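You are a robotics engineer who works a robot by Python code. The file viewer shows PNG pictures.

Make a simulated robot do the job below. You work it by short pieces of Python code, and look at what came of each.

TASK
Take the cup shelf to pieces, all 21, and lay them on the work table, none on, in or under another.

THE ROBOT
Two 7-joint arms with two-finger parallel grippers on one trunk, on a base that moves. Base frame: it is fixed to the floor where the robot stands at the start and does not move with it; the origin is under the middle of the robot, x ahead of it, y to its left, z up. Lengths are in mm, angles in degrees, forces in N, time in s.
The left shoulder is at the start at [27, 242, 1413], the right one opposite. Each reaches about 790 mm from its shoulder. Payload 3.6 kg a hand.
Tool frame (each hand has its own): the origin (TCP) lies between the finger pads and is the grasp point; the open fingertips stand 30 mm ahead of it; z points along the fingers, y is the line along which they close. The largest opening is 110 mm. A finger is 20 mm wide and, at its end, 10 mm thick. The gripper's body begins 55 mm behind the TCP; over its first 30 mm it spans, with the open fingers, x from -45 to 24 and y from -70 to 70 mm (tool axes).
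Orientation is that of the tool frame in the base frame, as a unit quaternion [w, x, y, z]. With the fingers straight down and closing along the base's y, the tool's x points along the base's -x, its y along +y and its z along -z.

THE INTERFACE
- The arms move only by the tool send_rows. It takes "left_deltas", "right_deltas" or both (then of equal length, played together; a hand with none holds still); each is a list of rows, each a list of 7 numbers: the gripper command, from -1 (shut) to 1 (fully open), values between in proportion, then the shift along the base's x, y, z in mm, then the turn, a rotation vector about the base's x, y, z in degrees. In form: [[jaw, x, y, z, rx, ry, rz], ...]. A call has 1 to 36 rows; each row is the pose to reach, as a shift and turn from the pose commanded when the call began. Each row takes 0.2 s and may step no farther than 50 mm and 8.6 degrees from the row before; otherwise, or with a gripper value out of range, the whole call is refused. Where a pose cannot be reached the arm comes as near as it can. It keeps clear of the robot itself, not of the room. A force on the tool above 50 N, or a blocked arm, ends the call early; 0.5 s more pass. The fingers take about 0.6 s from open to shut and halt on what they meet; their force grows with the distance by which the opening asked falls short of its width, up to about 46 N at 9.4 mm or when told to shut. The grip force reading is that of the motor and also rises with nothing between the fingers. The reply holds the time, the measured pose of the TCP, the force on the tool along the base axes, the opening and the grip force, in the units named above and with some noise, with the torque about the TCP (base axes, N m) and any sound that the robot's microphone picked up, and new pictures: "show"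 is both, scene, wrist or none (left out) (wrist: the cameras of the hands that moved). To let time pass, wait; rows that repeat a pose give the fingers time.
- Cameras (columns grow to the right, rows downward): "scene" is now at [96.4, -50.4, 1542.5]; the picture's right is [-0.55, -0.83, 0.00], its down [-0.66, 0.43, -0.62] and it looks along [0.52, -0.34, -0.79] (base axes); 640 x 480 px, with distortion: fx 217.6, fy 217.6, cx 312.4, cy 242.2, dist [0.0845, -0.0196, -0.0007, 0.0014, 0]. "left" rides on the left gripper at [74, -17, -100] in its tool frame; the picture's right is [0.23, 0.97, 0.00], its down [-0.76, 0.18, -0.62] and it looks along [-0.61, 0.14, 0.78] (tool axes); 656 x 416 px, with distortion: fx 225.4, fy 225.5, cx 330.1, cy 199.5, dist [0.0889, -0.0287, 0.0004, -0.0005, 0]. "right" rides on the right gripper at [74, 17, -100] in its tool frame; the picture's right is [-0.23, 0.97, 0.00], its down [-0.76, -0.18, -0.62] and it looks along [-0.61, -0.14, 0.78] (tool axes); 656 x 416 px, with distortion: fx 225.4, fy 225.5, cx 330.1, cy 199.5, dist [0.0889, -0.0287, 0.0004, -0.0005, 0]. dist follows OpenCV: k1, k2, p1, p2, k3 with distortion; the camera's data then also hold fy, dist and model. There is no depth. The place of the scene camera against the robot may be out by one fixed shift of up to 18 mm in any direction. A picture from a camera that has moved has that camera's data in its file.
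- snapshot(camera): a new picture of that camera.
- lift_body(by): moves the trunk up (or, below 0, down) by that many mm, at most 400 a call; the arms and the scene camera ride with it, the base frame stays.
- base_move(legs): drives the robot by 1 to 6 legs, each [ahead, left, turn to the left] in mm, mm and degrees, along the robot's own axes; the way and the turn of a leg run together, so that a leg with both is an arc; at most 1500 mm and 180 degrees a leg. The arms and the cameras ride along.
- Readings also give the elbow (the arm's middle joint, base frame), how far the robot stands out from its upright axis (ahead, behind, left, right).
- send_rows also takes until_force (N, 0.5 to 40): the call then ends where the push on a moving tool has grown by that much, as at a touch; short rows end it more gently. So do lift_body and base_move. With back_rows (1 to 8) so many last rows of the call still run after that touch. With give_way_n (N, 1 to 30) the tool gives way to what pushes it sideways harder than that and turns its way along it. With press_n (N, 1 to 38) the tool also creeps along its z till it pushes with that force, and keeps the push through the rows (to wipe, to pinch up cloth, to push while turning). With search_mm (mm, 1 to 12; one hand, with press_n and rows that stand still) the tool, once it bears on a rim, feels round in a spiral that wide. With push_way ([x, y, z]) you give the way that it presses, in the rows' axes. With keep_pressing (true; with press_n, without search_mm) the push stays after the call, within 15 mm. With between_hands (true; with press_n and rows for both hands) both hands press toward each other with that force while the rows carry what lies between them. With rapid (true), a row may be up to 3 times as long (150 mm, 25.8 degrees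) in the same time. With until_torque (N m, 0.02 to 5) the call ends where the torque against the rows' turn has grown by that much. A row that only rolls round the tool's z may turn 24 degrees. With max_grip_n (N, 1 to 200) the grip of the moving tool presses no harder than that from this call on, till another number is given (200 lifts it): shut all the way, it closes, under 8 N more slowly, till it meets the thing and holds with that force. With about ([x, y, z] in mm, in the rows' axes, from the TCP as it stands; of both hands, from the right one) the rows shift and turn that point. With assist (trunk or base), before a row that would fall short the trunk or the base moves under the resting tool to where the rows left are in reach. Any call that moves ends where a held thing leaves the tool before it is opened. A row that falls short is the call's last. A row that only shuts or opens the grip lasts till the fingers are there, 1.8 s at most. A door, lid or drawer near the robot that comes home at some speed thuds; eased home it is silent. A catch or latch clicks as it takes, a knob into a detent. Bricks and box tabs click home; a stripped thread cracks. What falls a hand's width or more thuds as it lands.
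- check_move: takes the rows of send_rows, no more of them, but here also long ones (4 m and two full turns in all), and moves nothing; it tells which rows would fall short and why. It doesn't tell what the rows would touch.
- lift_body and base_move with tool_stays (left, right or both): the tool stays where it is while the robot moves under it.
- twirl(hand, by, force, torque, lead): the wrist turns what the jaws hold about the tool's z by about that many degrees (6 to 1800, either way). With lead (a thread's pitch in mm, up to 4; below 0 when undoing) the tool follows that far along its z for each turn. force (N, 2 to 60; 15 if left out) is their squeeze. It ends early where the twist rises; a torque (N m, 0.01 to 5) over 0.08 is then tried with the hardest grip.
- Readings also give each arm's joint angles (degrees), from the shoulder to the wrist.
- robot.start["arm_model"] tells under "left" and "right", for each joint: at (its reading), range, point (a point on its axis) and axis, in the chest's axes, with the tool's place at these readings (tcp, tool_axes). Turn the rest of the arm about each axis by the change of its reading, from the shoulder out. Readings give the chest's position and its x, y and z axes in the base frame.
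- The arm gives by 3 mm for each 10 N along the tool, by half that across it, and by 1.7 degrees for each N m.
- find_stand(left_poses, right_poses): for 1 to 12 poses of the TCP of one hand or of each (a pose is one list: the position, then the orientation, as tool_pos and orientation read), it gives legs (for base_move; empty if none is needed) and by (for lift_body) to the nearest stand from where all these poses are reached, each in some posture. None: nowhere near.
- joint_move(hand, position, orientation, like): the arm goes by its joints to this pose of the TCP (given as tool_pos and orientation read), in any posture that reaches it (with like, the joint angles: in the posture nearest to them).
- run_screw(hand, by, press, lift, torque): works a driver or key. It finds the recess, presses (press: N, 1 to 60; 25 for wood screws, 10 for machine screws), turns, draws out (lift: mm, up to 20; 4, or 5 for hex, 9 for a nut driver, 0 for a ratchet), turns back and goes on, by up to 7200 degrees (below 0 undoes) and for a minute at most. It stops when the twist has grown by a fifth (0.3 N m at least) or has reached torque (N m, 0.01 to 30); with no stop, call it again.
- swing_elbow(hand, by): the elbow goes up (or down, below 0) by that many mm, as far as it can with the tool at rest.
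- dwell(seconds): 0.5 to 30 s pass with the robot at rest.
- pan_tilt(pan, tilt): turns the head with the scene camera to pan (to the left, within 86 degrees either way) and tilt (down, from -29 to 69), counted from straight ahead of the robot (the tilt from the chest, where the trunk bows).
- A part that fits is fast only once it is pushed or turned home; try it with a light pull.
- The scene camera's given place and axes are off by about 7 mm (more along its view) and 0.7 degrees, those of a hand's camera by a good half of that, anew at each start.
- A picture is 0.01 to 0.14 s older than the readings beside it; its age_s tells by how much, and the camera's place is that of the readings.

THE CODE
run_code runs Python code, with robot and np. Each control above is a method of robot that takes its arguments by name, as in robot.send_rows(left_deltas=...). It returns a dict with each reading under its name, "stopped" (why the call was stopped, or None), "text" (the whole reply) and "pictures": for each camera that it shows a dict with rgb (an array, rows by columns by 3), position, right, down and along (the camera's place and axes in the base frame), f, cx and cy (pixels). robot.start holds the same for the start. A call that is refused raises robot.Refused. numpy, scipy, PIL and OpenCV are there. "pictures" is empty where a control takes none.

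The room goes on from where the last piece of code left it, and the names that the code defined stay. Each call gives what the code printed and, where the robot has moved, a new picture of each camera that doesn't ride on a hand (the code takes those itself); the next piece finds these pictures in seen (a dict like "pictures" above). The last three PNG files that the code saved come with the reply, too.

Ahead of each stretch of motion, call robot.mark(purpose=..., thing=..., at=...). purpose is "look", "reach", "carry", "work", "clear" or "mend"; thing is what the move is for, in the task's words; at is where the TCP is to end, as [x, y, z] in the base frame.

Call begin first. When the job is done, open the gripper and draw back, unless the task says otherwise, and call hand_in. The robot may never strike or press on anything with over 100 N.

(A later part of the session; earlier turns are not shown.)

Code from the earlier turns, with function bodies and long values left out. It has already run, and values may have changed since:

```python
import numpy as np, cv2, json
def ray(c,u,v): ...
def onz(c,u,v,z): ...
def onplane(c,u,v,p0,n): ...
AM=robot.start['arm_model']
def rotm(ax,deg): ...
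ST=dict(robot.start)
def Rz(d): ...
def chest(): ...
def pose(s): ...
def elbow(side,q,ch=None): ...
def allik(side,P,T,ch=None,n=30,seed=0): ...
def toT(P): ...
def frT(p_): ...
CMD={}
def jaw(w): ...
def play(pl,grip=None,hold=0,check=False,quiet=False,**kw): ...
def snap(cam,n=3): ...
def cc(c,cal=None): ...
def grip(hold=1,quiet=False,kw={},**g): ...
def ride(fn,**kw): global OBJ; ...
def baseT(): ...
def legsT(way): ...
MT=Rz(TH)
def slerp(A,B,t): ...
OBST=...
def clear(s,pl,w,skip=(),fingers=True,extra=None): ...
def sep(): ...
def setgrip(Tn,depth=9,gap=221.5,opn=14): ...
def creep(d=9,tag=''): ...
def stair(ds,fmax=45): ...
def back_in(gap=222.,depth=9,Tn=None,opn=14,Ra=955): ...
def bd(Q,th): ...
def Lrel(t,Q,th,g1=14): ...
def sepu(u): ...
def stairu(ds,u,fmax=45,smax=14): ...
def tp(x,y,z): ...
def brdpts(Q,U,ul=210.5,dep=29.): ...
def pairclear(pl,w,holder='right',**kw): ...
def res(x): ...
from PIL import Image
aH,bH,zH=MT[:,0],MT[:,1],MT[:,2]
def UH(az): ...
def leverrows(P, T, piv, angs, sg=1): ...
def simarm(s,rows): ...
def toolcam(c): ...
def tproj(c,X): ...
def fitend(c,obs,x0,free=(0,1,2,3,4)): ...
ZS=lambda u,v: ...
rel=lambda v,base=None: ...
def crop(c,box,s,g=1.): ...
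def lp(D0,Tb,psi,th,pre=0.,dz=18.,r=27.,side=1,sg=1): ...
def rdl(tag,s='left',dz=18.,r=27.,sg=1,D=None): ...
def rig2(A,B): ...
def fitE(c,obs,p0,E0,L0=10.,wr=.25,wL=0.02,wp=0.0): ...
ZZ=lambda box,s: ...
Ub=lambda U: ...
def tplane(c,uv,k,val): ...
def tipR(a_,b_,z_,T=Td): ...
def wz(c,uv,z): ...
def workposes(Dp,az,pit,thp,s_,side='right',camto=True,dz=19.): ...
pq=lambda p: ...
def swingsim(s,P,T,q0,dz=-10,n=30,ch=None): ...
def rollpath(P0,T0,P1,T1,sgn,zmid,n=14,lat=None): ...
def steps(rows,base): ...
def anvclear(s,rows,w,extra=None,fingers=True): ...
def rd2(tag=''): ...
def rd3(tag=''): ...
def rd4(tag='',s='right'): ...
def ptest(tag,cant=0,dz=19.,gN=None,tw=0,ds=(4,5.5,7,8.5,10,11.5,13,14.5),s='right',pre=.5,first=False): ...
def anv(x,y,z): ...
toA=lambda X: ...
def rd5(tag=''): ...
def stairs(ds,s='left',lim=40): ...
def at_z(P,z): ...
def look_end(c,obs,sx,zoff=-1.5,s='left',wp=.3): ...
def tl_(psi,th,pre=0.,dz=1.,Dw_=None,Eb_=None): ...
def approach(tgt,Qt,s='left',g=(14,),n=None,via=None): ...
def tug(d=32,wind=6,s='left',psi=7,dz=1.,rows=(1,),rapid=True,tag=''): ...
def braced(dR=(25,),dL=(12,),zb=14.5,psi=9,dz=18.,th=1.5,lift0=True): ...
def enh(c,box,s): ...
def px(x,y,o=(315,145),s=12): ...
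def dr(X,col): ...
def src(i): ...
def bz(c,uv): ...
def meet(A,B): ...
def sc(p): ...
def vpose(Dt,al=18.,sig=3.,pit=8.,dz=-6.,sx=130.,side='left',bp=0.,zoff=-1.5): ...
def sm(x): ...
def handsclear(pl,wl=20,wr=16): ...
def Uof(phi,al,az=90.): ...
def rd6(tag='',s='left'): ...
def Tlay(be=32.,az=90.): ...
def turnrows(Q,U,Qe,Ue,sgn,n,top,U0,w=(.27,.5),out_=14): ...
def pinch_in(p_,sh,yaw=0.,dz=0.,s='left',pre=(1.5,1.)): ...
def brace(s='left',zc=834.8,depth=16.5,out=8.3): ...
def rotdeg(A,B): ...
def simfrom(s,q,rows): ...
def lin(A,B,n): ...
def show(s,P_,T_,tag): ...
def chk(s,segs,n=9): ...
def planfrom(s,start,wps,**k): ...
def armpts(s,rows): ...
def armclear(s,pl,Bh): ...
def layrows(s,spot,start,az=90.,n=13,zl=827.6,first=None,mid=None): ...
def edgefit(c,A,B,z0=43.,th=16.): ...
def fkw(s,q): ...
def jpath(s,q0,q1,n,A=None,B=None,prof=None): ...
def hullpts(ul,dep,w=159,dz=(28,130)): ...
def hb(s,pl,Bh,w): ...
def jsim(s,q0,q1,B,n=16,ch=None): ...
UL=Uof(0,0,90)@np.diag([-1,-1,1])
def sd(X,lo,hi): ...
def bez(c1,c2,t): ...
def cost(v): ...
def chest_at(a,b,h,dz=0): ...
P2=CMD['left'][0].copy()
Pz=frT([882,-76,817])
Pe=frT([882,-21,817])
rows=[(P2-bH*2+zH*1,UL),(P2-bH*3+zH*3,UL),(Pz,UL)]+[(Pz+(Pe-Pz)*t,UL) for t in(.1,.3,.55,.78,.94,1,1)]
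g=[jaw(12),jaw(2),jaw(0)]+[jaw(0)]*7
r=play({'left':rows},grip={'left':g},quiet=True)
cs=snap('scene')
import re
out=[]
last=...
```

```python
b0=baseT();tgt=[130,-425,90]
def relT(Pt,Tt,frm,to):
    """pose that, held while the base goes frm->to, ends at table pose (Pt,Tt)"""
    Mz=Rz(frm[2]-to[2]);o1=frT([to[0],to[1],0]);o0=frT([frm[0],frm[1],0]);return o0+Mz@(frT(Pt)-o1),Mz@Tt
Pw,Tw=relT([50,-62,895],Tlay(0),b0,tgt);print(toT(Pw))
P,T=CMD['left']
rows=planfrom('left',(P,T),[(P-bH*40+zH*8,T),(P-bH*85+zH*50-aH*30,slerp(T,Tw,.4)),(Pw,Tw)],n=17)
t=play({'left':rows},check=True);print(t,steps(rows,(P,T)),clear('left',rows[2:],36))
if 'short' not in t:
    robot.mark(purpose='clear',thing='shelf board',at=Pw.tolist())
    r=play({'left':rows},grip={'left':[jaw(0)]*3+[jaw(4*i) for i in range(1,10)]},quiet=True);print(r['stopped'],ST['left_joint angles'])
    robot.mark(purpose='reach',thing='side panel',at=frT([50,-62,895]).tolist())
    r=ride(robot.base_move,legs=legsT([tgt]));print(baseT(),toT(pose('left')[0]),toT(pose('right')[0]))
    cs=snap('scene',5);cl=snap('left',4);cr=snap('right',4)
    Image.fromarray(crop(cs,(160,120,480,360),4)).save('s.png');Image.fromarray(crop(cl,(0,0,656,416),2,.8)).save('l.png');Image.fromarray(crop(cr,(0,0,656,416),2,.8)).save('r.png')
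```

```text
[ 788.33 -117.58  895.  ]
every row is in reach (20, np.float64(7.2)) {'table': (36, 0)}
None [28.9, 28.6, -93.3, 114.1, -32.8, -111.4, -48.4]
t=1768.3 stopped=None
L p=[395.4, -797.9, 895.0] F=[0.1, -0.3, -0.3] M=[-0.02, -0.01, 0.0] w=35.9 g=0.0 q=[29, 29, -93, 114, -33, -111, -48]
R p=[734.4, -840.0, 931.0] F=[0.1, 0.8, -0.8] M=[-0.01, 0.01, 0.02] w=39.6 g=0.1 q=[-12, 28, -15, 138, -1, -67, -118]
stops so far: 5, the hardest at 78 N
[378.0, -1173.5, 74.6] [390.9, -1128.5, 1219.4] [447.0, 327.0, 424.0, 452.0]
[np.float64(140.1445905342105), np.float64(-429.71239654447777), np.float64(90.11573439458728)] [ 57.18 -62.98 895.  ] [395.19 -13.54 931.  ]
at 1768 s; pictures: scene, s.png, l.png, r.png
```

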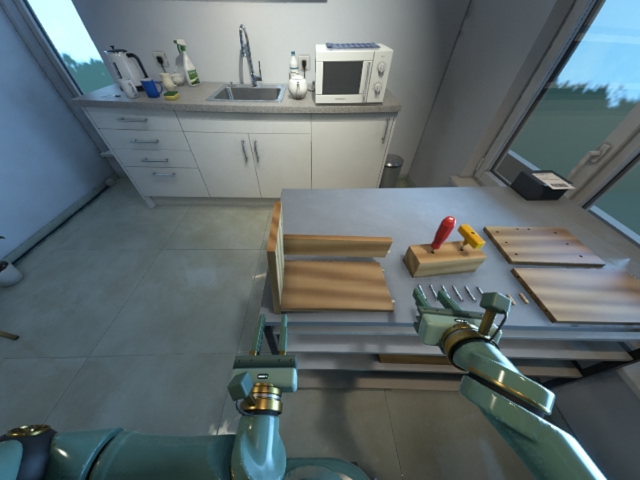

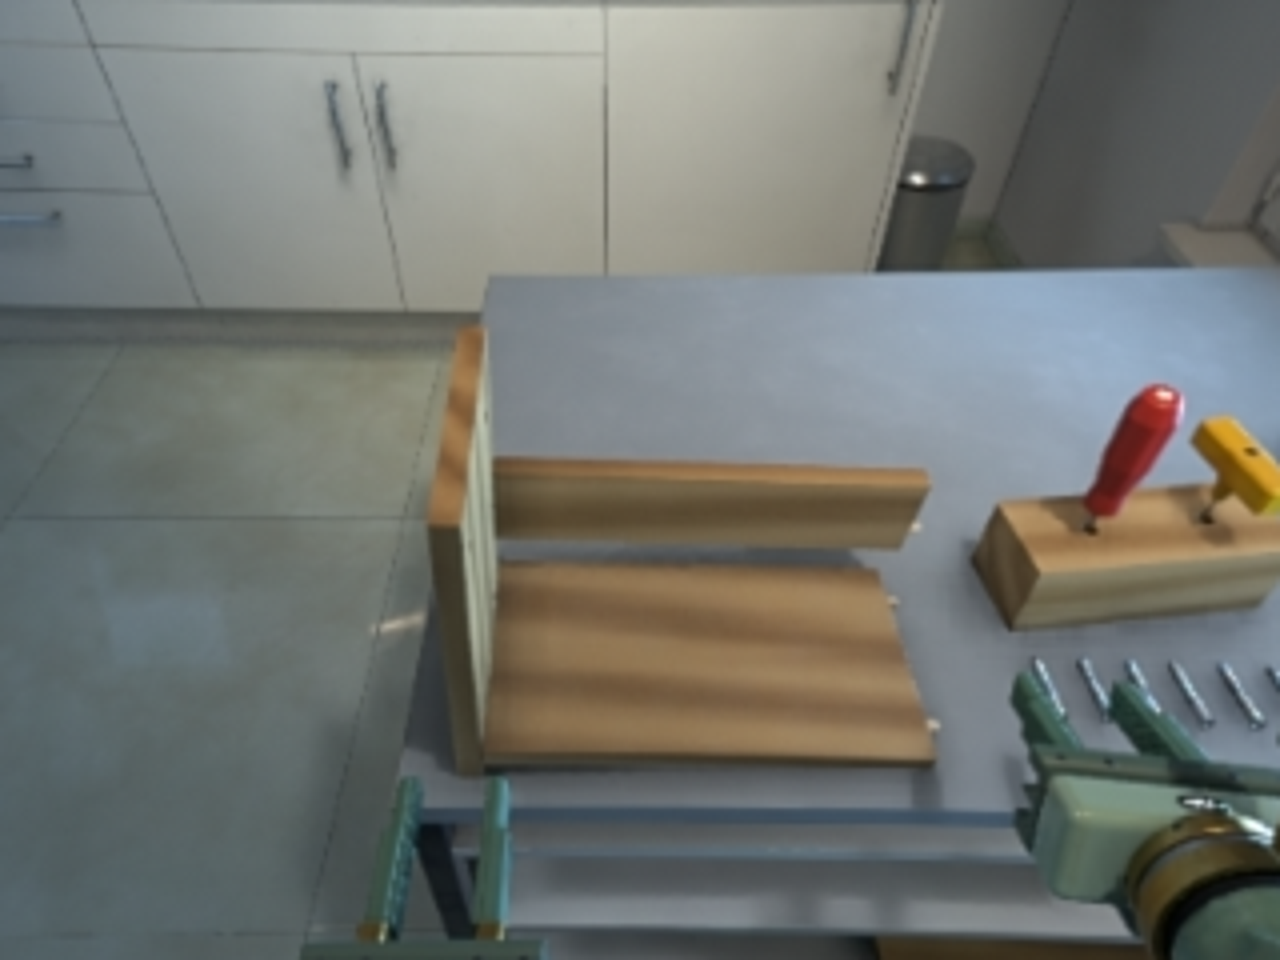

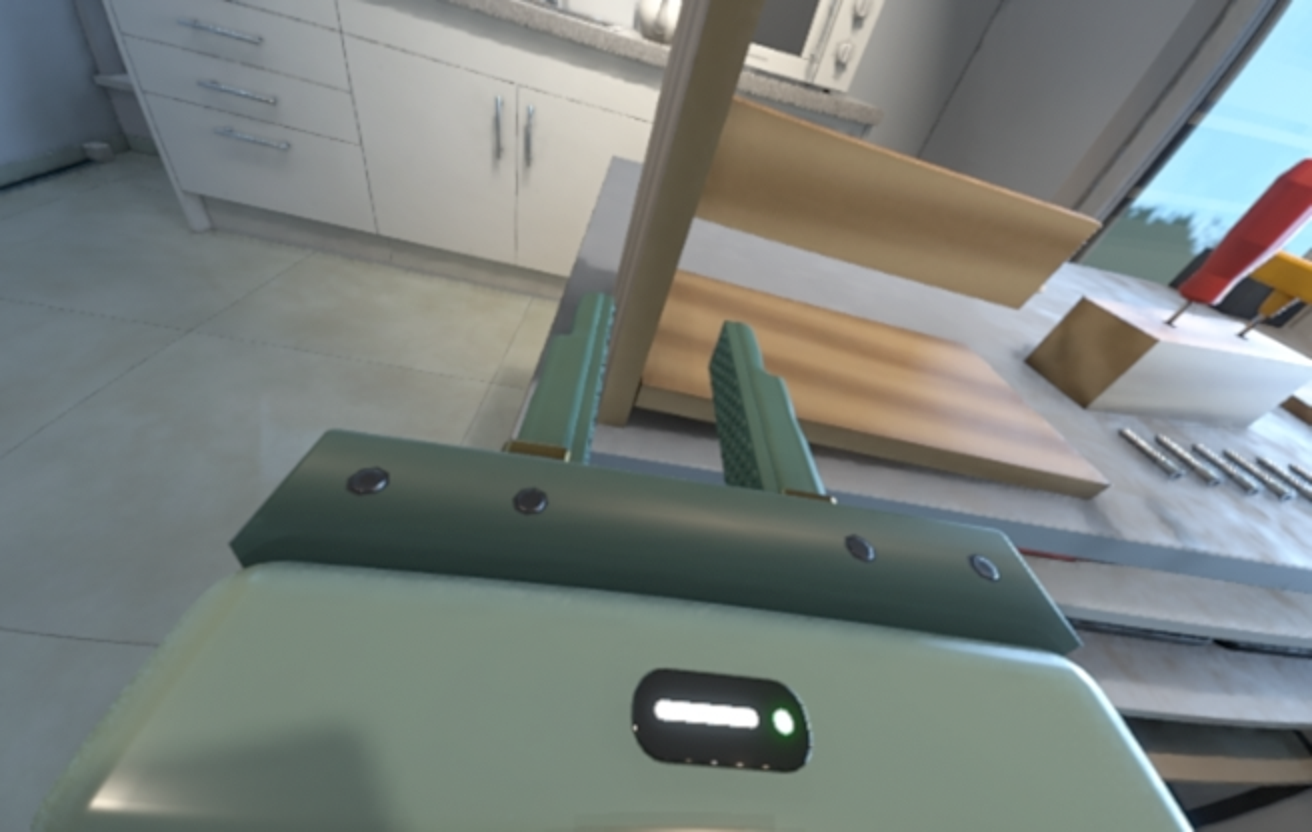

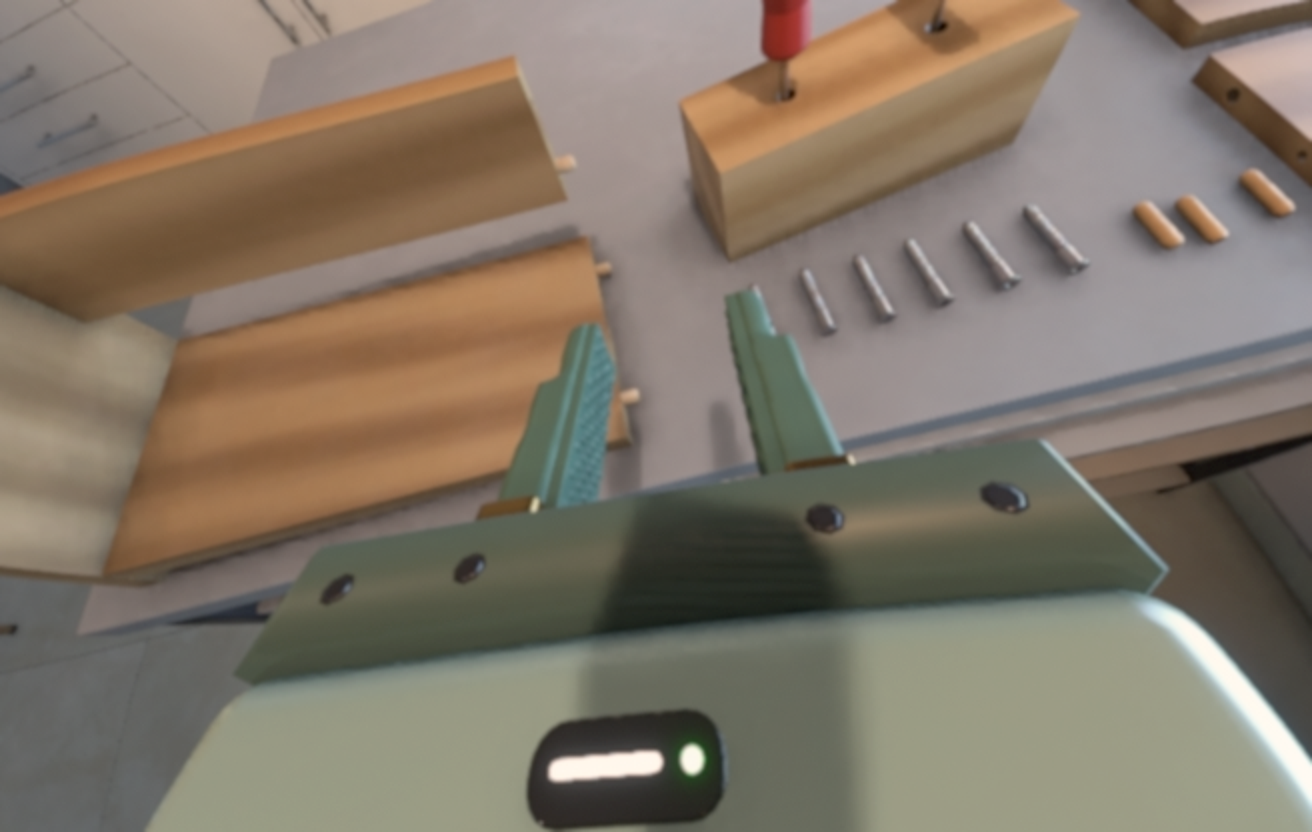

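```python
Zs=ZZ((160,120),4);Z2=ZZ((0,0),2)
def tri3(obs):
    A=np.zeros((3,3));B=np.zeros(3);rays=[]
    for c,uv in obs:
        off=np.array([0,1.1]) if c['cam']=='left' else (np.array([2.9,2.4]) if c['cam']=='right' else np.zeros(2))
        o,d=ray(cc(c),uv[0]+off[0],uv[1]+off[1]);d=d/np.linalg.norm(d)
        w=1.
        if c['cam']=='scene': o=o+aH*6.5+bH*6;w=.3
        M=w*(np.eye(3)-np.outer(d,d));A+=M;B+=M@o;rays.append((o,d))
    X=np.linalg.solve(A,B);return toT(X).round(1),[round(float(np.linalg.norm(np.cross(X-o,d))),1) for o,d in rays]
pts={'rail TR':((929,477),(1103,224),(516,66)),'rail BR':((899,548),(1020,308),(567,201)),'rail BL':((497,540),None,(90,321)),'rail dowel':((920,526),(1046,289),(574,162)),
'B2 FR':((935,757),(1109,485),(631,442)),'B2 RR':((878,570),(965,346),(587,238)),'B2 FL':((486,750),(645,386),(108,573)),'block':((1040,573),(1157,342),(724,172))}
for k,(s_,l_,r_) in pts.items():
    obs=[(cs,Zs(*s_))]+([(cl,Z2(*l_))] if l_ else [])+[(cr,Z2(*r_))]
    print(k,*tri3(obs))
print('SL foot',wz(cl,Z2(602,425),801).round(1),wz(cl,Z2(627,426),801).round(1),'corner',wz(cr,Z2(79,633),801).round(1),'edge',wz(cr,Z2(850,440),801).round(1),wz(cl,Z2(600,453),801).round(1),wz(cl,Z2(1100,535),801).round(1),wz(cl,Z2(1091,497),801).round(1))
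print('SL top',[(wz(cs,Zs(*u),1051)+[6.5,6,0]).round(1).tolist() for u in((429,527),(461,527),(458,328),(485,328))])
print('edge scene',[(wz(cs,Zs(*u),801)+[6.5,6,0]).round(1).tolist() for u in((450,808),(1000,812),(400,750),(457,771))])
k=cc(cl);print([toT(onplane(k,*Z2(*u),frT([0,24,0]),bH)).round(1).tolist() for u in((716,2),(764,2),(650,230),(690,230))])
```

```text
rail TR [359.  168.4 931. ] [5.9, 3.1, 1.5]
rail BR [353.2 167.1 861.3] [3.6, 0.4, 1.4]
rail BL [ 58.7 158.2 879.6] [1.6, 0.5]
rail dowel [365.6 173.6 878. ] [4.0, 0.6, 0.9]
B2 FR [356.5  25.5 814.8] [4.5, 2.8, 4.1]
B2 RR [351.2 184.8 813.6] [4.0, 0.0, 1.2]
B2 FL [ 63.6  16.2 835.1] [3.9, 0.3, 1.1]
block [445.1 142.8 866.4] [2.3, 0.3, 0.5]
SL foot [ 46.5  18.4 801. ] [ 60.3  21.  801. ] corner [  2.5  -4.2 801. ] edge [472.2  -2.2 801. ] [ 47.8  -2.5 801. ] [339.9  -0.  801. ] [359.7  31.  801. ]
SL top [[56.2, 19.1, 1051.0], [71.1, 19.2, 1051.0], [49.4, 178.0, 1051.0], [65.4, 178.3, 1051.0]]
edge scene [[37.9, -2.1, 801.0], [393.2, 1.1, 801.0], [-1.9, 38.2, 801.0], [38.9, 23.1, 801.0]]
[[56.2, 24.0, 980.4], [70.5, 24.0, 983.5], [50.4, 24.0, 910.0], [66.4, 24.0, 913.7]]
at 1768 s; pictures: none, as the robot has not moved
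```

```python
OBST['table']=([0,-2,779],[1180,628,801]);OBST['shelves']=([0,7,300],[1180,628,779]);OBST['block']=([425,140,801],[640,240,866]);OBST['B1']=([735,8,801],[1035,170,817])
OBST['board2']=([60,15,801],[367,186,836]);OBST['SL']=([40,18,801],[73,180,1052]);OBST['rail']=([60,157,860],[367,186,950])
tl=np.radians(3.6)
def asm(yaw):
    Rm=rotm(zH,yaw);return Rm@(MT@np.array([np.cos(tl),0,-np.sin(tl)])),Rm@bH,Rm@(MT@np.array([np.sin(tl),0,np.cos(tl)]))
ea,eb,ez=asm(2.2);TSL=np.stack([ez,np.cross(eb,ez),eb],1);PSL=frT([55.5,57,888])
ea0,eb0,ez0=asm(0.);TSL0=np.stack([ez0,np.cross(eb0,ez0),eb0],1);PSL0=frT([55.5,36,888])
railtop=frT([208,171,940.]);railtop0=PSL0+rotm(zH,-2.2)@(railtop-PSL);print(toT(railtop0))
qR=np.array(ST['right_joint angles'])
for sx in(1,-1):
    Ur=np.stack([sx*ea0,np.cross(-ez0,sx*ea0),-ez0],1);Pr=railtop0-ez0*38
    rows=planfrom('right',CMD['right'],[(frT([330,40,1010]),slerp(CMD['right'][1],Ur,.55)),(Pr+ez0*90,Ur)],n=18)
    t=play({'right':rows+lin(rows[-1],(Pr,Ur),5)},check=True)
    o=simarm('right',rows+lin(rows[-1],(Pr,Ur),5));print(sx,rotdeg(Ur,CMD['right'][1]),t[:200],o[-1][0].round(),max(x[1] for x in o).round(1),o[-1][2].round())
    _,pH,n_=vpose([280,-20,850],sx=149,zoff=15,dz=0,sig=8);Uh=pH[1] if sx==1 else pH[1]@np.diag([-1.,-1,1])
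    o2=simfrom('right',o[-1][0],lin((Pr,Ur),(pH[0],Uh),12));print('   hold',o2[-1][0].round(),o2[-1][1].round(1),o2[-1][2].round())
```

```text
[212.26 144.06 940.  ]
1 105 every row is in reach [  53.  -14.  -10.   61.   54. -137.  -20.] 17.3 [ 303. -126. 1028.]
   hold [  14.   -6.   24.  109.   84. -163.  -27.] 0.0 [ 361. -296.  912.]
-1 109 right hand would fall short: row 20, 21, 22, 23 (row 20: joint 7 at its end (1 is at the shoulder); short by 19.0 mm and 0.0 degrees; another posture of the arm reaches the last pose; with assist the  [  62.    5.  -49.   68.   90. -132. -171.] 33.0 [ 388.  -96. 1053.]
   hold [  13.   18.    2.  109.  110. -163. -171.] 37.2 [ 477. -301.  925.]
at 1768 s; pictures: scene
```

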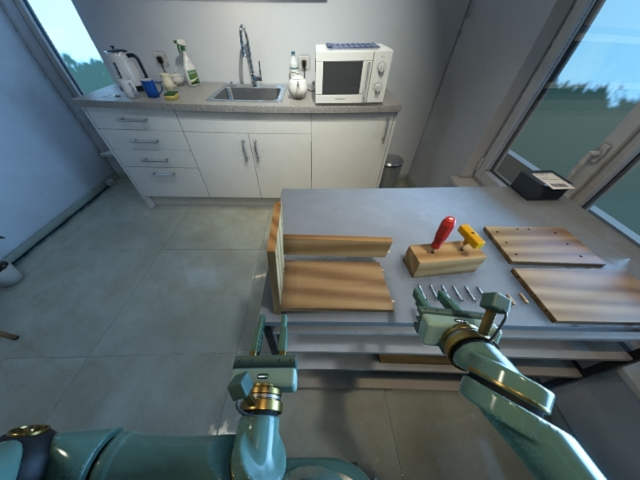

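```python
c_,A_=chest()
def showch(s,P_,T_,ch,tag,n=40,k=6):
    rg=np.array(AM[s]['range']);out=[]
    for q in allik(s,P_,T_,ch=ch,n=n):
        m=np.minimum(q-rg[:,0],rg[:,1]-q).min();out.append((round(m),q.round().astype(int).tolist(),toT(elbow(s,q,ch)).round().astype(int).tolist()))
    print(tag)
    for o in sorted(out,reverse=True)[:k]: print('    ',o)
ch=chest_at(300,-480,90)
pP,pH,n_=vpose([280,-20,850],sx=149,zoff=15,dz=0,sig=8)
showch('right',pH[0],pH[1],ch,'hold x=+a');showch('right',pH[0],pH[1]@np.diag([-1.,-1,1]),ch,'hold x=-a');showch('left',pP[0],pP[1],ch,'left puller')
Ur=np.stack([ea0,np.cross(-ez0,ea0),-ez0],1);showch('right',railtop0-ez0*38,Ur,None,'rail +a')
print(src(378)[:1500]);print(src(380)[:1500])
```

```text
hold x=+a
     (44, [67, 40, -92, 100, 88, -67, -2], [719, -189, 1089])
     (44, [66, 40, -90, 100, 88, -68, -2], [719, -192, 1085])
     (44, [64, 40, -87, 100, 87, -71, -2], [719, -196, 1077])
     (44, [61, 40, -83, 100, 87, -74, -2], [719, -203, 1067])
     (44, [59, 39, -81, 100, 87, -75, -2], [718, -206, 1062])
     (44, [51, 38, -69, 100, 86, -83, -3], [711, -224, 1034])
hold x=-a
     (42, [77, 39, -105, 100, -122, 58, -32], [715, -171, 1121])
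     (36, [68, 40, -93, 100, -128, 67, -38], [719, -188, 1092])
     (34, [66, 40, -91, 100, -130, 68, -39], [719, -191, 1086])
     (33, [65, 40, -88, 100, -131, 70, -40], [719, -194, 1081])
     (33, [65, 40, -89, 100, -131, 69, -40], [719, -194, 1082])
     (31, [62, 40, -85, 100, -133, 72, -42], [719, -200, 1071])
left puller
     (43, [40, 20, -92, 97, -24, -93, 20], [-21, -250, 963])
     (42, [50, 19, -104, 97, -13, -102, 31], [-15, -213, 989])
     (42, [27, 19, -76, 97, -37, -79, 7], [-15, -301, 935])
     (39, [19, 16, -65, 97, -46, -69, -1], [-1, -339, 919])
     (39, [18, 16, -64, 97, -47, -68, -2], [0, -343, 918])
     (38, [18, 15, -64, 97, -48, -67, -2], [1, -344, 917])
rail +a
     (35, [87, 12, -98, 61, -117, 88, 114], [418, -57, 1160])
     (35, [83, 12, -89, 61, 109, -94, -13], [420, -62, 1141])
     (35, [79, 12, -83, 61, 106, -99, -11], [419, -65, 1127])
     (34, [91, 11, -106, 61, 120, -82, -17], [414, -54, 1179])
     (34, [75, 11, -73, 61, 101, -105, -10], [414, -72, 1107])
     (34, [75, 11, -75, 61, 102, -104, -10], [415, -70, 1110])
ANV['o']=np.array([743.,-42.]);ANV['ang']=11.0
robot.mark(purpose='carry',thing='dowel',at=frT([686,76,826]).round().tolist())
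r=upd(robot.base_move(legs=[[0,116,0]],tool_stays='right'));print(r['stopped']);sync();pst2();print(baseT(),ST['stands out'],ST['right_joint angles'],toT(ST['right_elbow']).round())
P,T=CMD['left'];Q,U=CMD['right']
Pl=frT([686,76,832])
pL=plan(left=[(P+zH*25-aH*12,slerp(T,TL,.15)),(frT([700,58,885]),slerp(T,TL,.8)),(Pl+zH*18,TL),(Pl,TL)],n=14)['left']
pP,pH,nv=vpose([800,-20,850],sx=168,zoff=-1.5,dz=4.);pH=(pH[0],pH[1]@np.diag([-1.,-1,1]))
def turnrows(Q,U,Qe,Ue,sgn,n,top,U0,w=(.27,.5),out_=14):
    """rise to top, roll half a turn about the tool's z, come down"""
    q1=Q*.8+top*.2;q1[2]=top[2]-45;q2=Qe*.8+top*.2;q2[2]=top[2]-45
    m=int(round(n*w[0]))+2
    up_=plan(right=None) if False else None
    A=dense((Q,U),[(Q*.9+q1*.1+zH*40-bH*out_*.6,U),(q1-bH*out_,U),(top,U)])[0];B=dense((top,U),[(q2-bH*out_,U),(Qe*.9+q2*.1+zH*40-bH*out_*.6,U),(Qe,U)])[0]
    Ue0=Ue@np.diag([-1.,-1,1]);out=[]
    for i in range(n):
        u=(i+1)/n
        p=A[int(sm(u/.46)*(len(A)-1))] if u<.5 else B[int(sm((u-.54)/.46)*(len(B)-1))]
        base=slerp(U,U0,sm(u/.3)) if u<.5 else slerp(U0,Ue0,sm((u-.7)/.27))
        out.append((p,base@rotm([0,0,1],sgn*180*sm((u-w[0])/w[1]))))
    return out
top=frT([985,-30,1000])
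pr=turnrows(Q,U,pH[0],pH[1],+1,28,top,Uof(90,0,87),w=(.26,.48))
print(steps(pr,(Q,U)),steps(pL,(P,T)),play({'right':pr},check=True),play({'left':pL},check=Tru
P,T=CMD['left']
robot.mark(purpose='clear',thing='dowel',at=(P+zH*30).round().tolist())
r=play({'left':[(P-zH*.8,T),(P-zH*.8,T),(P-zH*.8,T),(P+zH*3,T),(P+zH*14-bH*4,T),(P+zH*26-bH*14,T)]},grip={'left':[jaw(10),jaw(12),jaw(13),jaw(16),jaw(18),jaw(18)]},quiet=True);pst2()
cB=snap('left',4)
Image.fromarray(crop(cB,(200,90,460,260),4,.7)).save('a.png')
at 1768 s; pictures: none, as the robot has not moved
```

```python
Ur=np.stack([ea0,np.cross(-ez0,ea0),-ez0],1);Pr=railtop0-ez0*38
n=18
pr=planfrom('right',CMD['right'],[(frT([335,40,1005]),slerp(CMD['right'][1],Ur,.55)),(Pr+ez0*92,Ur)],n=n)
pL=planfrom('left',CMD['left'],[(PSL-eb*85,TSL),(PSL-eb*78,TSL)],n=8);pL+=[pL[-1]]*(n-8)
pl={'left':pL,'right':pr};t=play(pl,check=True);print(t,steps(pr,CMD['right']),clear('right',pr,40),clear('left',pL,36),handsclear(pl))
k=cc(cl);print([toT(onplane(k,*Z2(*u),frT([0,19.5,0]),bH)).round(1).tolist() for u in((716,2),(764,2),(650,230),(690,230),(622,330),(657,330))])
Image.fromarray(crop(cl,(270,60,400,230),6,.6)).save('a.png')
```

```text
every row is in reach (24, np.float64(7.3)) {'rail': (13, 17)} {'SL': (8, 7)} [208, 204, 198, 195, 195, 200, 204, 206, 209, 212, 210, 208, 210, 205, 194, 188, 185, 184]
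[[55.9, 19.5, 980.2], [69.8, 19.5, 983.3], [50.2, 19.5, 911.6], [65.8, 19.5, 915.2], [46.8, 19.5, 863.8], [62.8, 19.5, 867.6]]
at 1768 s; pictures: scene, a.png
```

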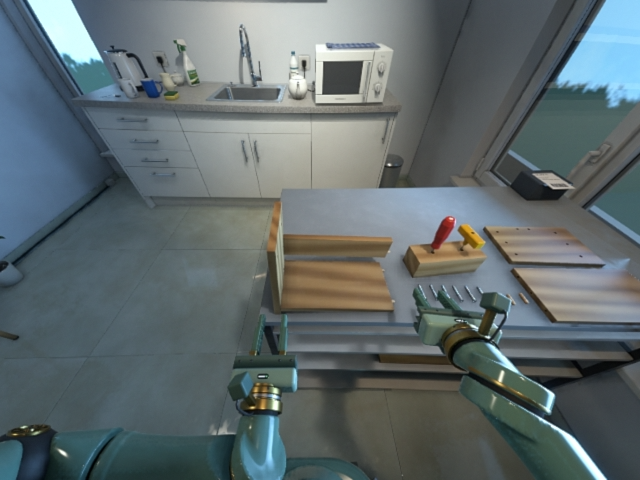

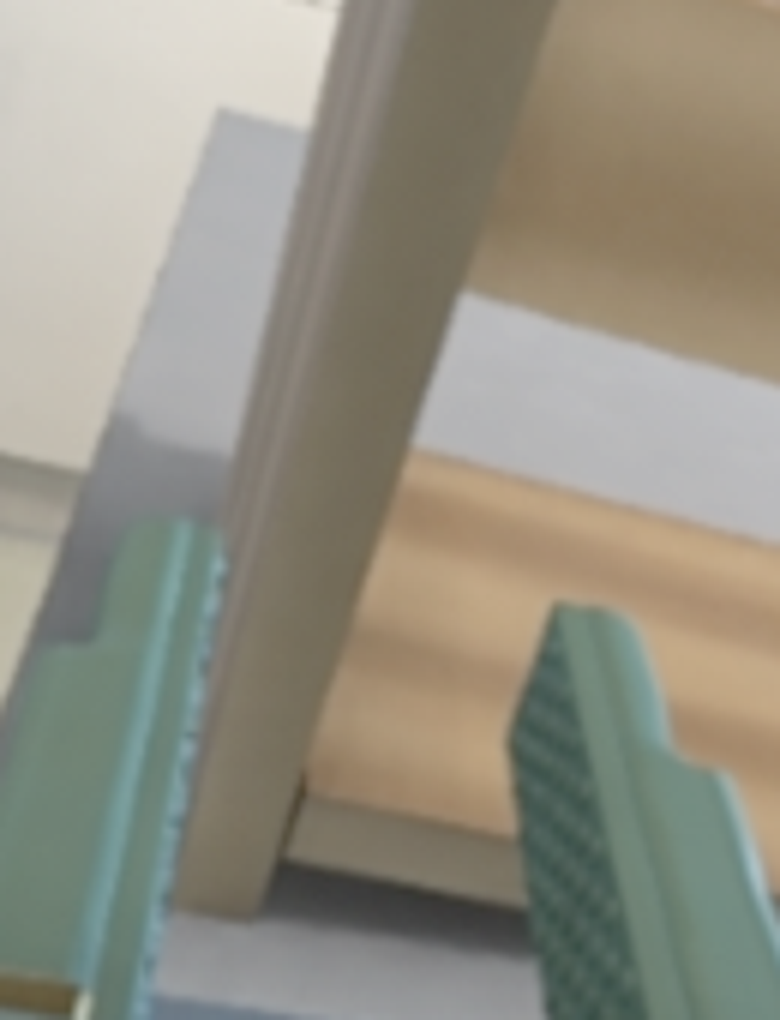

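```python
PSL=frT([55.0,57,888]);PSL0=frT([55.0,35.5,888])
pL=planfrom('left',CMD['left'],[(PSL-eb*75,TSL),(PSL,TSL)],n=12)
gL=[jaw(36)]*10+[jaw(30),jaw(24)]+[jaw(14),-1,-1,-1]
pL+=[pL[-1]]*4
pr=planfrom('right',CMD['right'],[(frT([335,40,1005]),slerp(CMD['right'][1],Ur,.55)),(Pr+ez0*95,Ur)],n=18)
robot.mark(purpose='reach',thing='side panel and rail',at=PSL.tolist())
r=play({'left':pL,'right':pr[:16]},grip={'left':gL,'right':jaw(36)},quiet=True);print(r['stopped'],'short' in r['text'],ST['left_gripper_width'],np.array(ST['left_force'])@MT)
if not r['stopped'] and abs(ST['left_gripper_width']-16)<1:
    robot.mark(purpose='carry',thing='cup shelf',at=PSL0.tolist())
    pL=[(PSL+(PSL0-PSL)*t+zH*.3,slerp(TSL,TSL0,t)) for t in(.12,.4,.72,.93,1,1)]
    r=play({'left':pL,'right':pr[16:]+[pr[-1]]*4});print(toT(pose('left')[0]),toT(pose('right')[0]),toT(ST['right_elbow']))
    cs=snap('scene',5);cl=snap('left',4);cr=snap('right',4)
    Image.fromarray(crop(cs,(200,160,440,340),5)).save('s.png');Image.fromarray(crop(cl,(0,0,656,416),2,.8)).save('l.png');Image.fromarray(crop(cr,(0,0,656,416),2,.8)).save('r.png')
```

```text
None False 15.9 [ 1.36 -3.05 -0.4 ]
t=1776.0 stopped=None
L p=[418.0, -701.1, 887.5] F=[1.6, 3.2, 1.0] M=[0.37, -0.16, 0.2] w=15.9 g=45.9 q=[39, 27, -90, 103, -27, -100, -51]
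R p=[602.9, -640.2, 995.7] F=[-1.1, -0.6, 0.4] M=[0.03, -0.01, -0.01] w=36.1 g=0.0 q=[82, 13, -69, 67, 113, -120, 1]
left joints allow a turn about the tool's z of: [190.0, -260.0]
right joints allow a turn about the tool's z of: [180.0, -180.0]
stops so far: 5, the hardest at 78 N
[ 53.26  36.35 887.5 ] [215.35 144.16 995.7 ] [ 428.3   -58.46 1146.  ]
at 1776 s; pictures: scene, s.png, l.png, r.png
```

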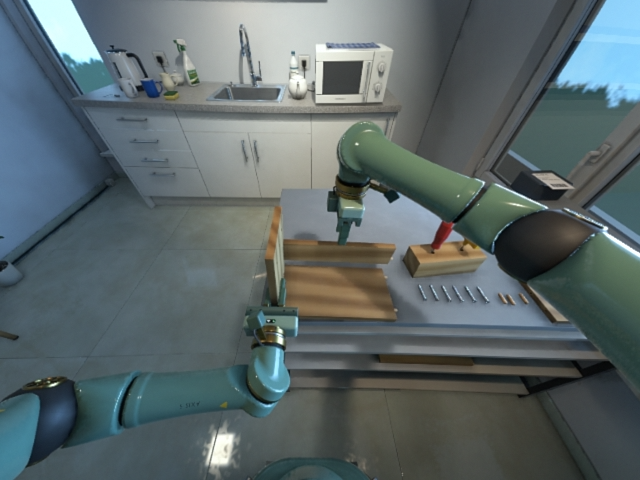

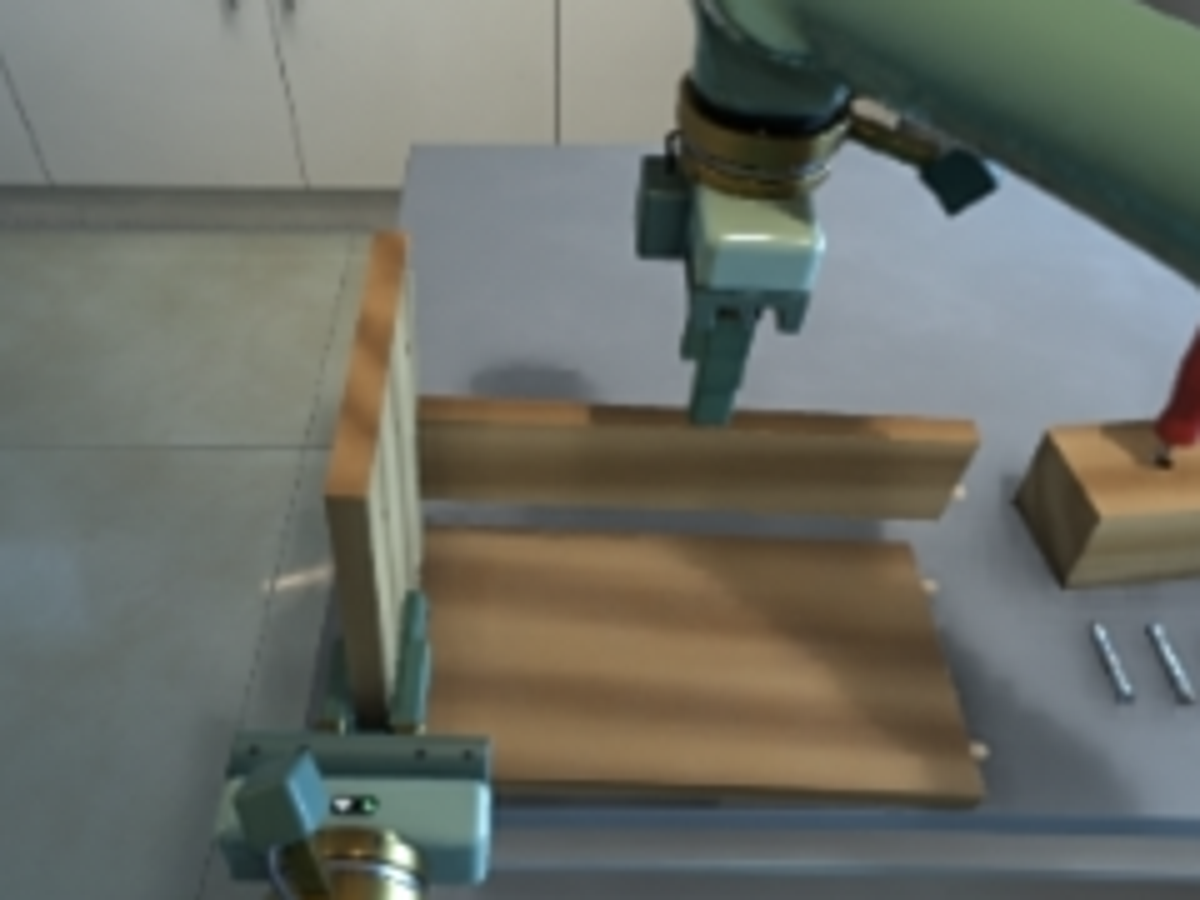

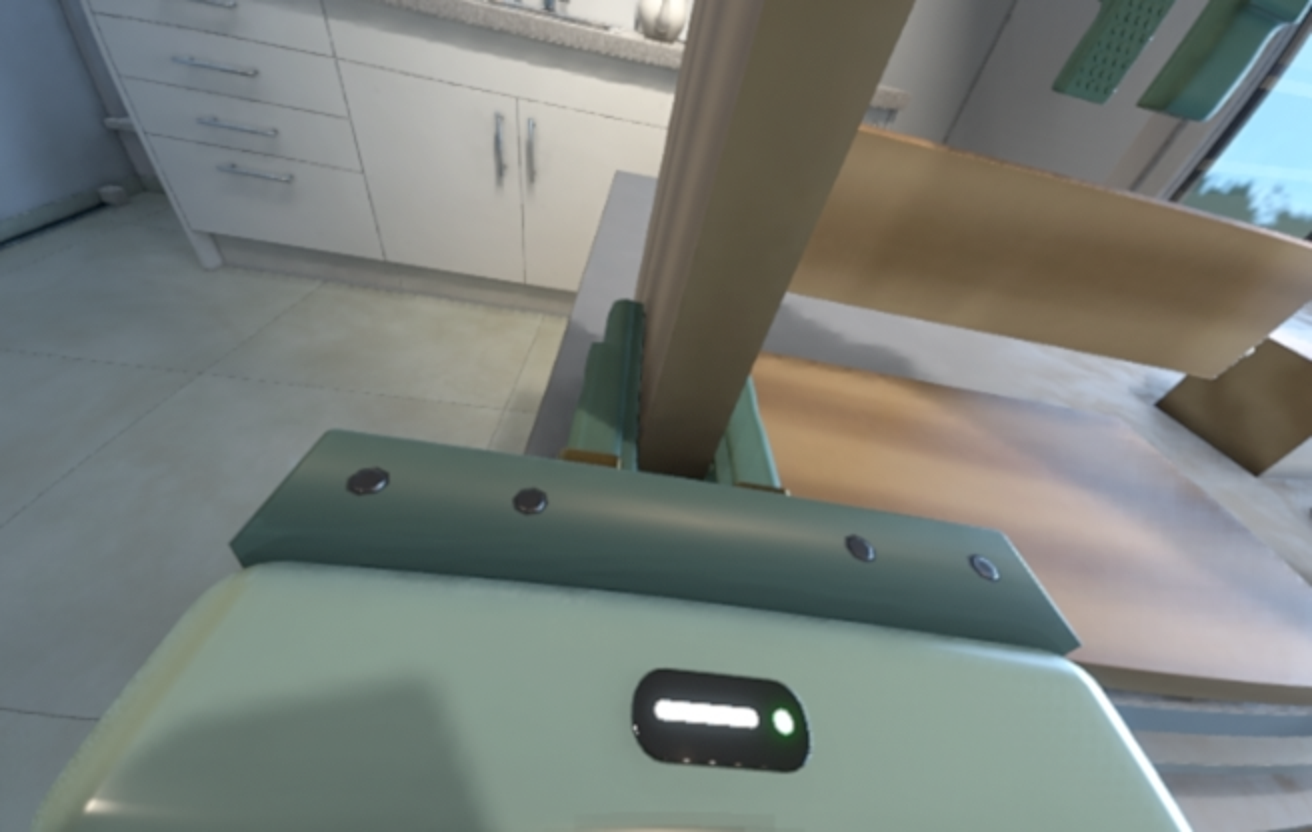

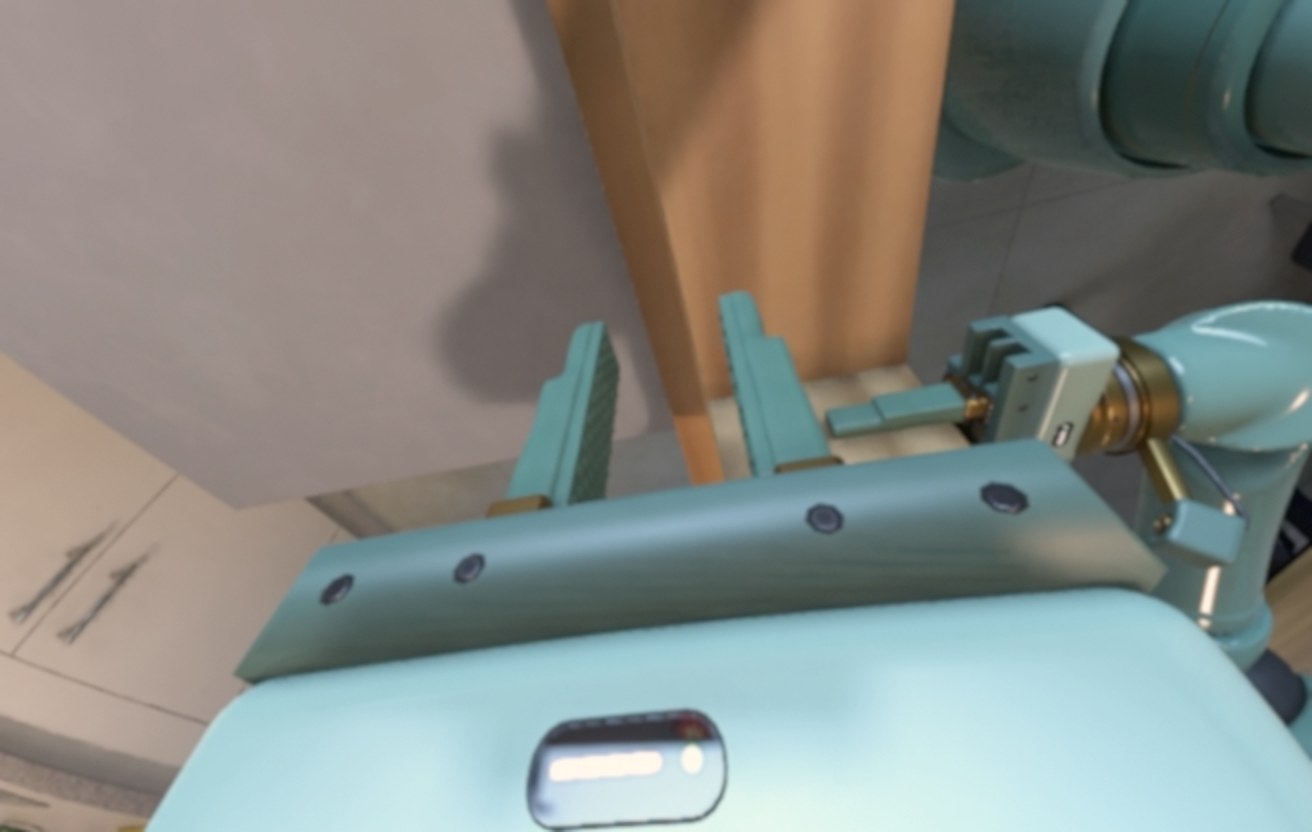

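```python
A_=[Z2(549,2),Z2(613,230),Z2(673,420)];B_=[Z2(610,2),Z2(668,235),Z2(707,420)]
print(edgefit(cr,A_,B_,z0=57.))
Z5=ZZ((200,160),5)
print([(wz(cs,Z5(*u),z)+[6.5,6,0]).round(1).tolist() for u,z in(((421,418),949),((977,440),930),((421,396),949),((975,422),930),((983,797),816),((495,788),830),((1100,815),801),((600,812),801))])
Pm,Tm=pose('right');print(toT(Pm),(MT.T@Tm).round(3))
k=cc(cl)
for u in((870,126),(1100,185),(1290,234)): print(toT(onplane(k,*Z2(*u),frT([0,138,0]),bH)).round(1))
for u in((1054,90),(1103,101),(1139,104),(1200,118)): print('tips',u,toT(onz(k,*Z2(*u),965.7)).round(1))
```

```text
53.0 x [ 85.  28. -61.] y [-9.  -9.6 -7.5] [5.9 8.1 7.8] th [14.9 17.7 15.2] mid [-1.5 -0.7  0.2]
57.0 x [ 85.  27. -65.] y [ -9.6 -10.2  -8.1] [5.6 7.9 7.6] th [15.3 18.1 15.6] mid [-2.  -1.2 -0.3]
61.0 x [ 85.  25. -68.] y [-10.3 -10.9  -8.7] [5.4 7.7 7.3] th [15.7 18.6 16. ] mid [-2.5 -1.6 -0.7]
-0.9900343471083151
[[66.5, 139.5, 949.0], [359.6, 145.0, 930.0], [64.9, 155.7, 949.0], [362.0, 158.3, 930.0], [355.7, 2.9, 816.0], [107.7, -3.6, 830.0], [418.3, 2.3, 801.0], [161.3, -2.2, 801.0]]
[215.35 144.16 995.7 ] [[ 1.    0.   -0.06]
 [-0.   -1.   -0.  ]
 [-0.06  0.   -1.  ]]
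[123.2 138.  948.7]
[221.4 138.  941.8]
[313.2 138.  936.7]
tips (1054, 90) [725.6 929.8 965.7]
tips (1103, 101) [418.1 415.5 965.7]
tips (1139, 104) [67318.6 79437.3   965.7]
tips (1200, 118) [1123.4 1049.4  965.7]
at 1776 s; pictures: none, as the robot has not moved
```

```python
Pr=frT([210,146.3,903.5])
pr=planfrom('right',CMD['right'],[(Pr+ez0*60,Ur),(Pr,Ur)],n=8)
robot.mark(purpose='reach',thing='rail',at=Pr.tolist())
r=play({'right':pr},grip={'right':[jaw(36)]*6+[jaw(30),jaw(24)]},quiet=True);print(r['stopped'],'short' in r['text'],np.array(ST['right_force'])@MT)
r=grip(right=-1,quiet=True);print(ST['right_gripper_width'],np.array(ST['right_force'])@MT,np.array(ST['right_torque'])@MT,np.array(ST['left_force'])@MT)
crg=snap('right',4)
def rd7(tag=''):
    print(tag,ST['clock'],'R',(np.array(ST['right_force'])@MT).round(1),(np.array(ST['right_torque'])@MT).round(2),'L',(np.array(ST['left_force'])@MT).round(1),(np.array(ST['left_torque'])@MT).round(2),'pR',toT(pose('right')[0]).round(1),'pL',toT(pose('left')[0]).round(1),'w',ST['left_gripper_width'],ST['right_gripper_width'])
if abs(ST['right_gripper_width']-16)<1:
    robot.mark(purpose='work',thing='rail',at=(Pr+ea0*28).tolist())
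    P,T=CMD['right'];Q,U=CMD['left']
    r=play({'right':[(P+ea0*10*t,T) for t in(.25,.65,1)],'left':[(Q-ea0*3*t,rotm(zH,2.8*t)@U) for t in(.25,.65,1)]},quiet=True);print(r['stopped']);rd7('1')
    cs=snap('scene',4);cr=snap('right',3)
    Image.fromarray(crop(cs,(200,160,440,340),5)).save('s.png');Image.fromarray(crop(cr,(180,0,480,260),4,.8)).save('r.png')
```

```text
None False [-0.23 -0.68  0.4 ]
15.6 [ 2.39 -0.38 -0.2 ] [-0.03 -0.05  0.12] [-0.89  0.59  1.7 ]
None
1 1779.5 R [-15.1  -0.   -0.3] [-0.01 -0.19 -0.04] L [14.2  1.7  0.8] [ 0.36  0.07 -1.33] pR [212.7 145.4 902.3] pL [ 56.3  34.7 887.4] w 15.9 15.6
at 1780 s; pictures: scene, s.png, r.png
```

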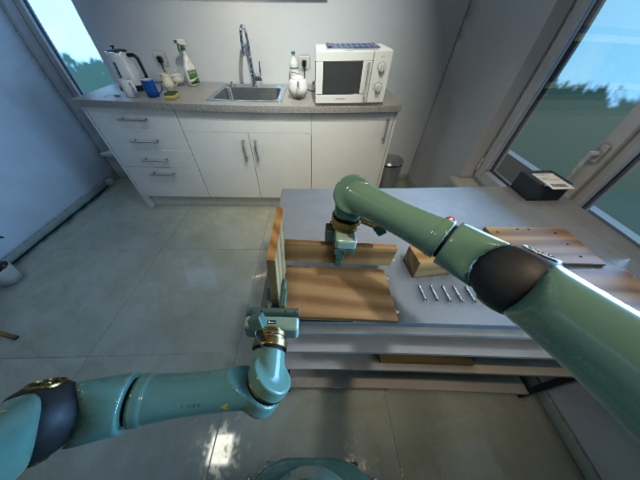

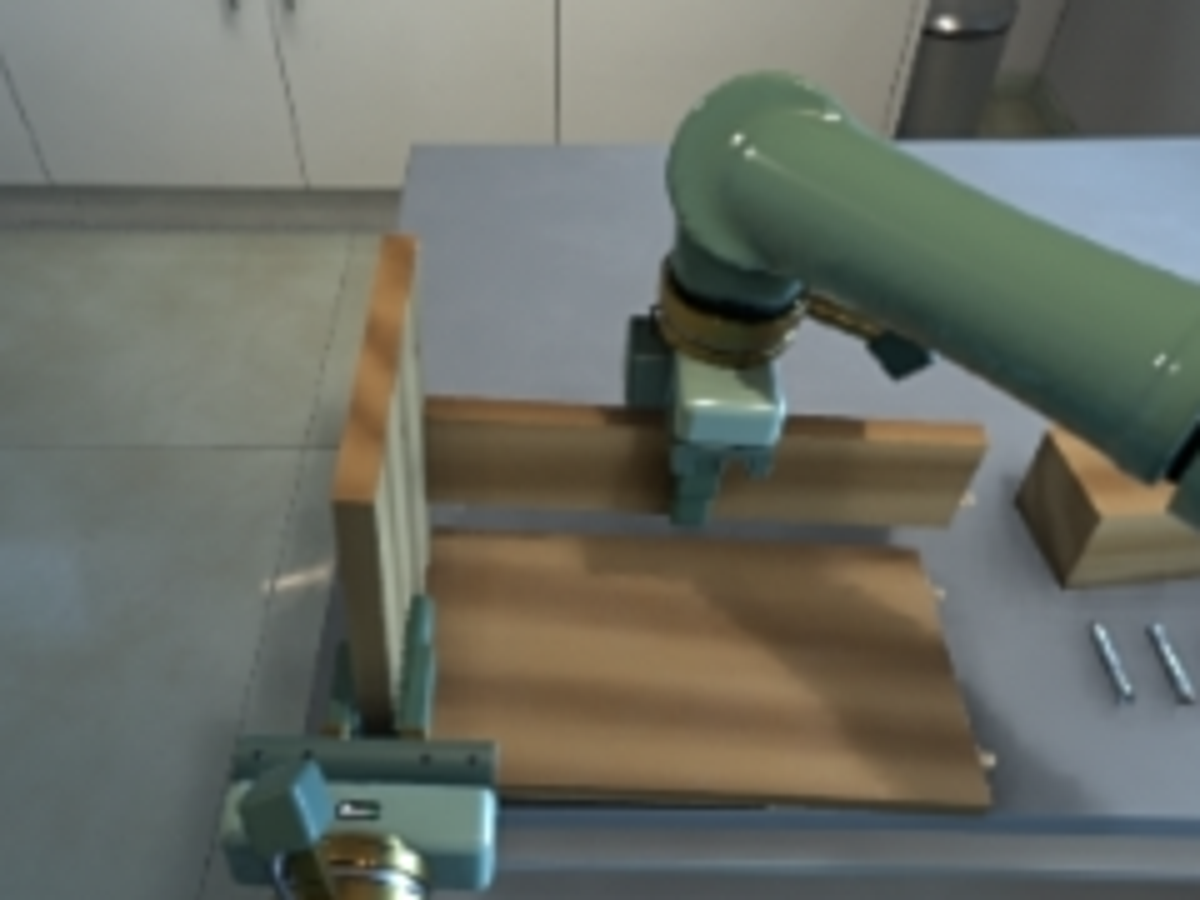

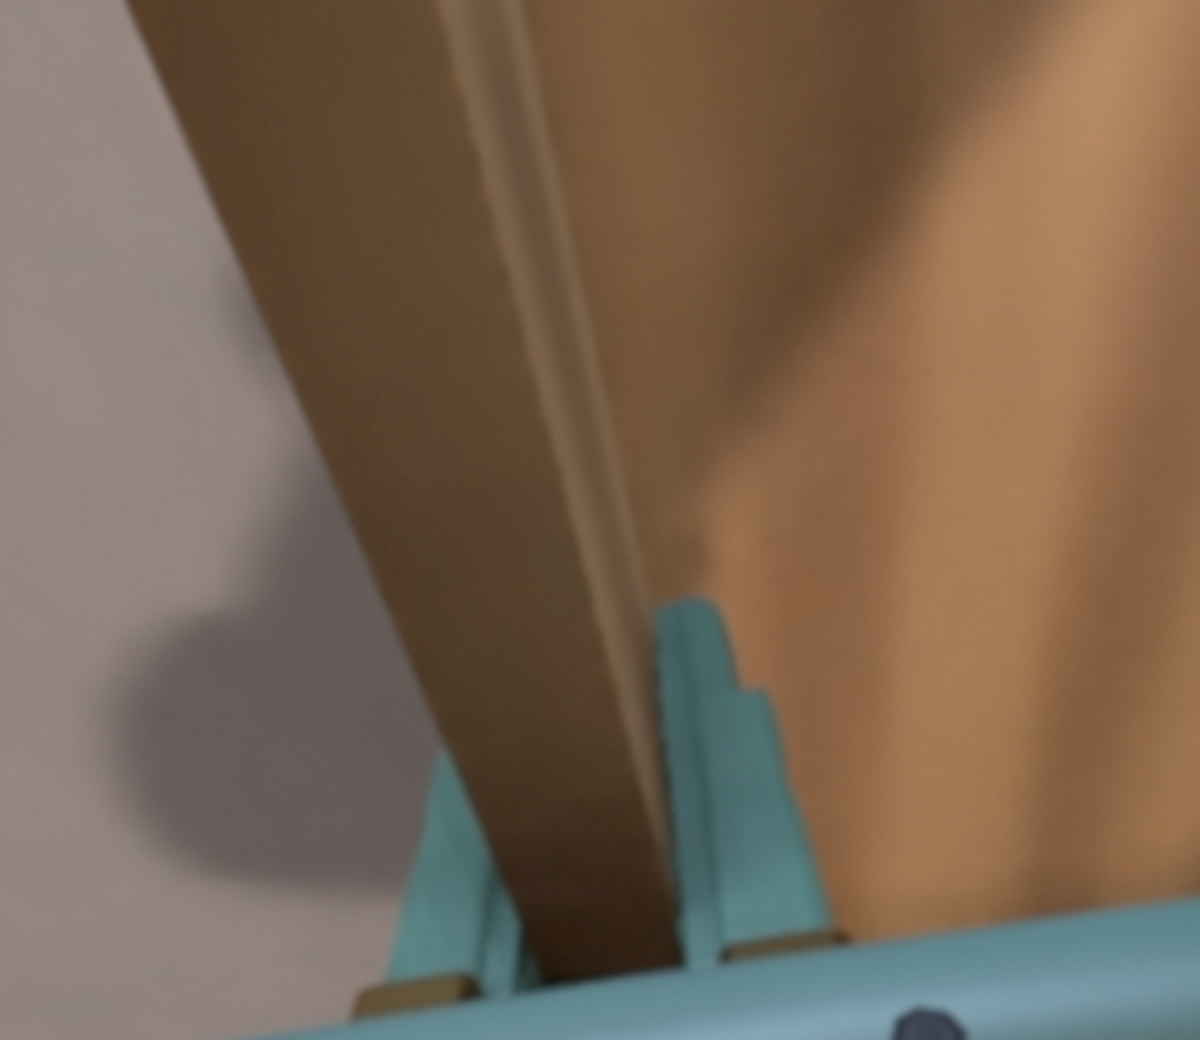

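```python
for i in range(4):
    P,T=CMD['right'];Q,U=CMD['left']
    r=play({'right':[(P+ea0*4.5,T)],'left':[(Q-ea0*.5,rotm(zH,.5)@U)]},quiet=True);rd7(i)
    F=np.linalg.norm(ST['right_force'])
    if r['stopped'] or F<10 or F>32: break
cs=snap('scene',4);Image.fromarray(crop(cs,(200,160,440,340),5)).save('s.png')
```

```text
0 1780.9 R [-0.1 -0.1 -0.4] [-0.06 -0.02  0.04] L [2.7 1.  1.2] [ 0.4  -0.08 -0.26] pR [223.8 145.6 901.2] pL [ 51.1  35.6 886.1] w 15.9 15.6
at 1781 s; pictures: scene, s.png
```

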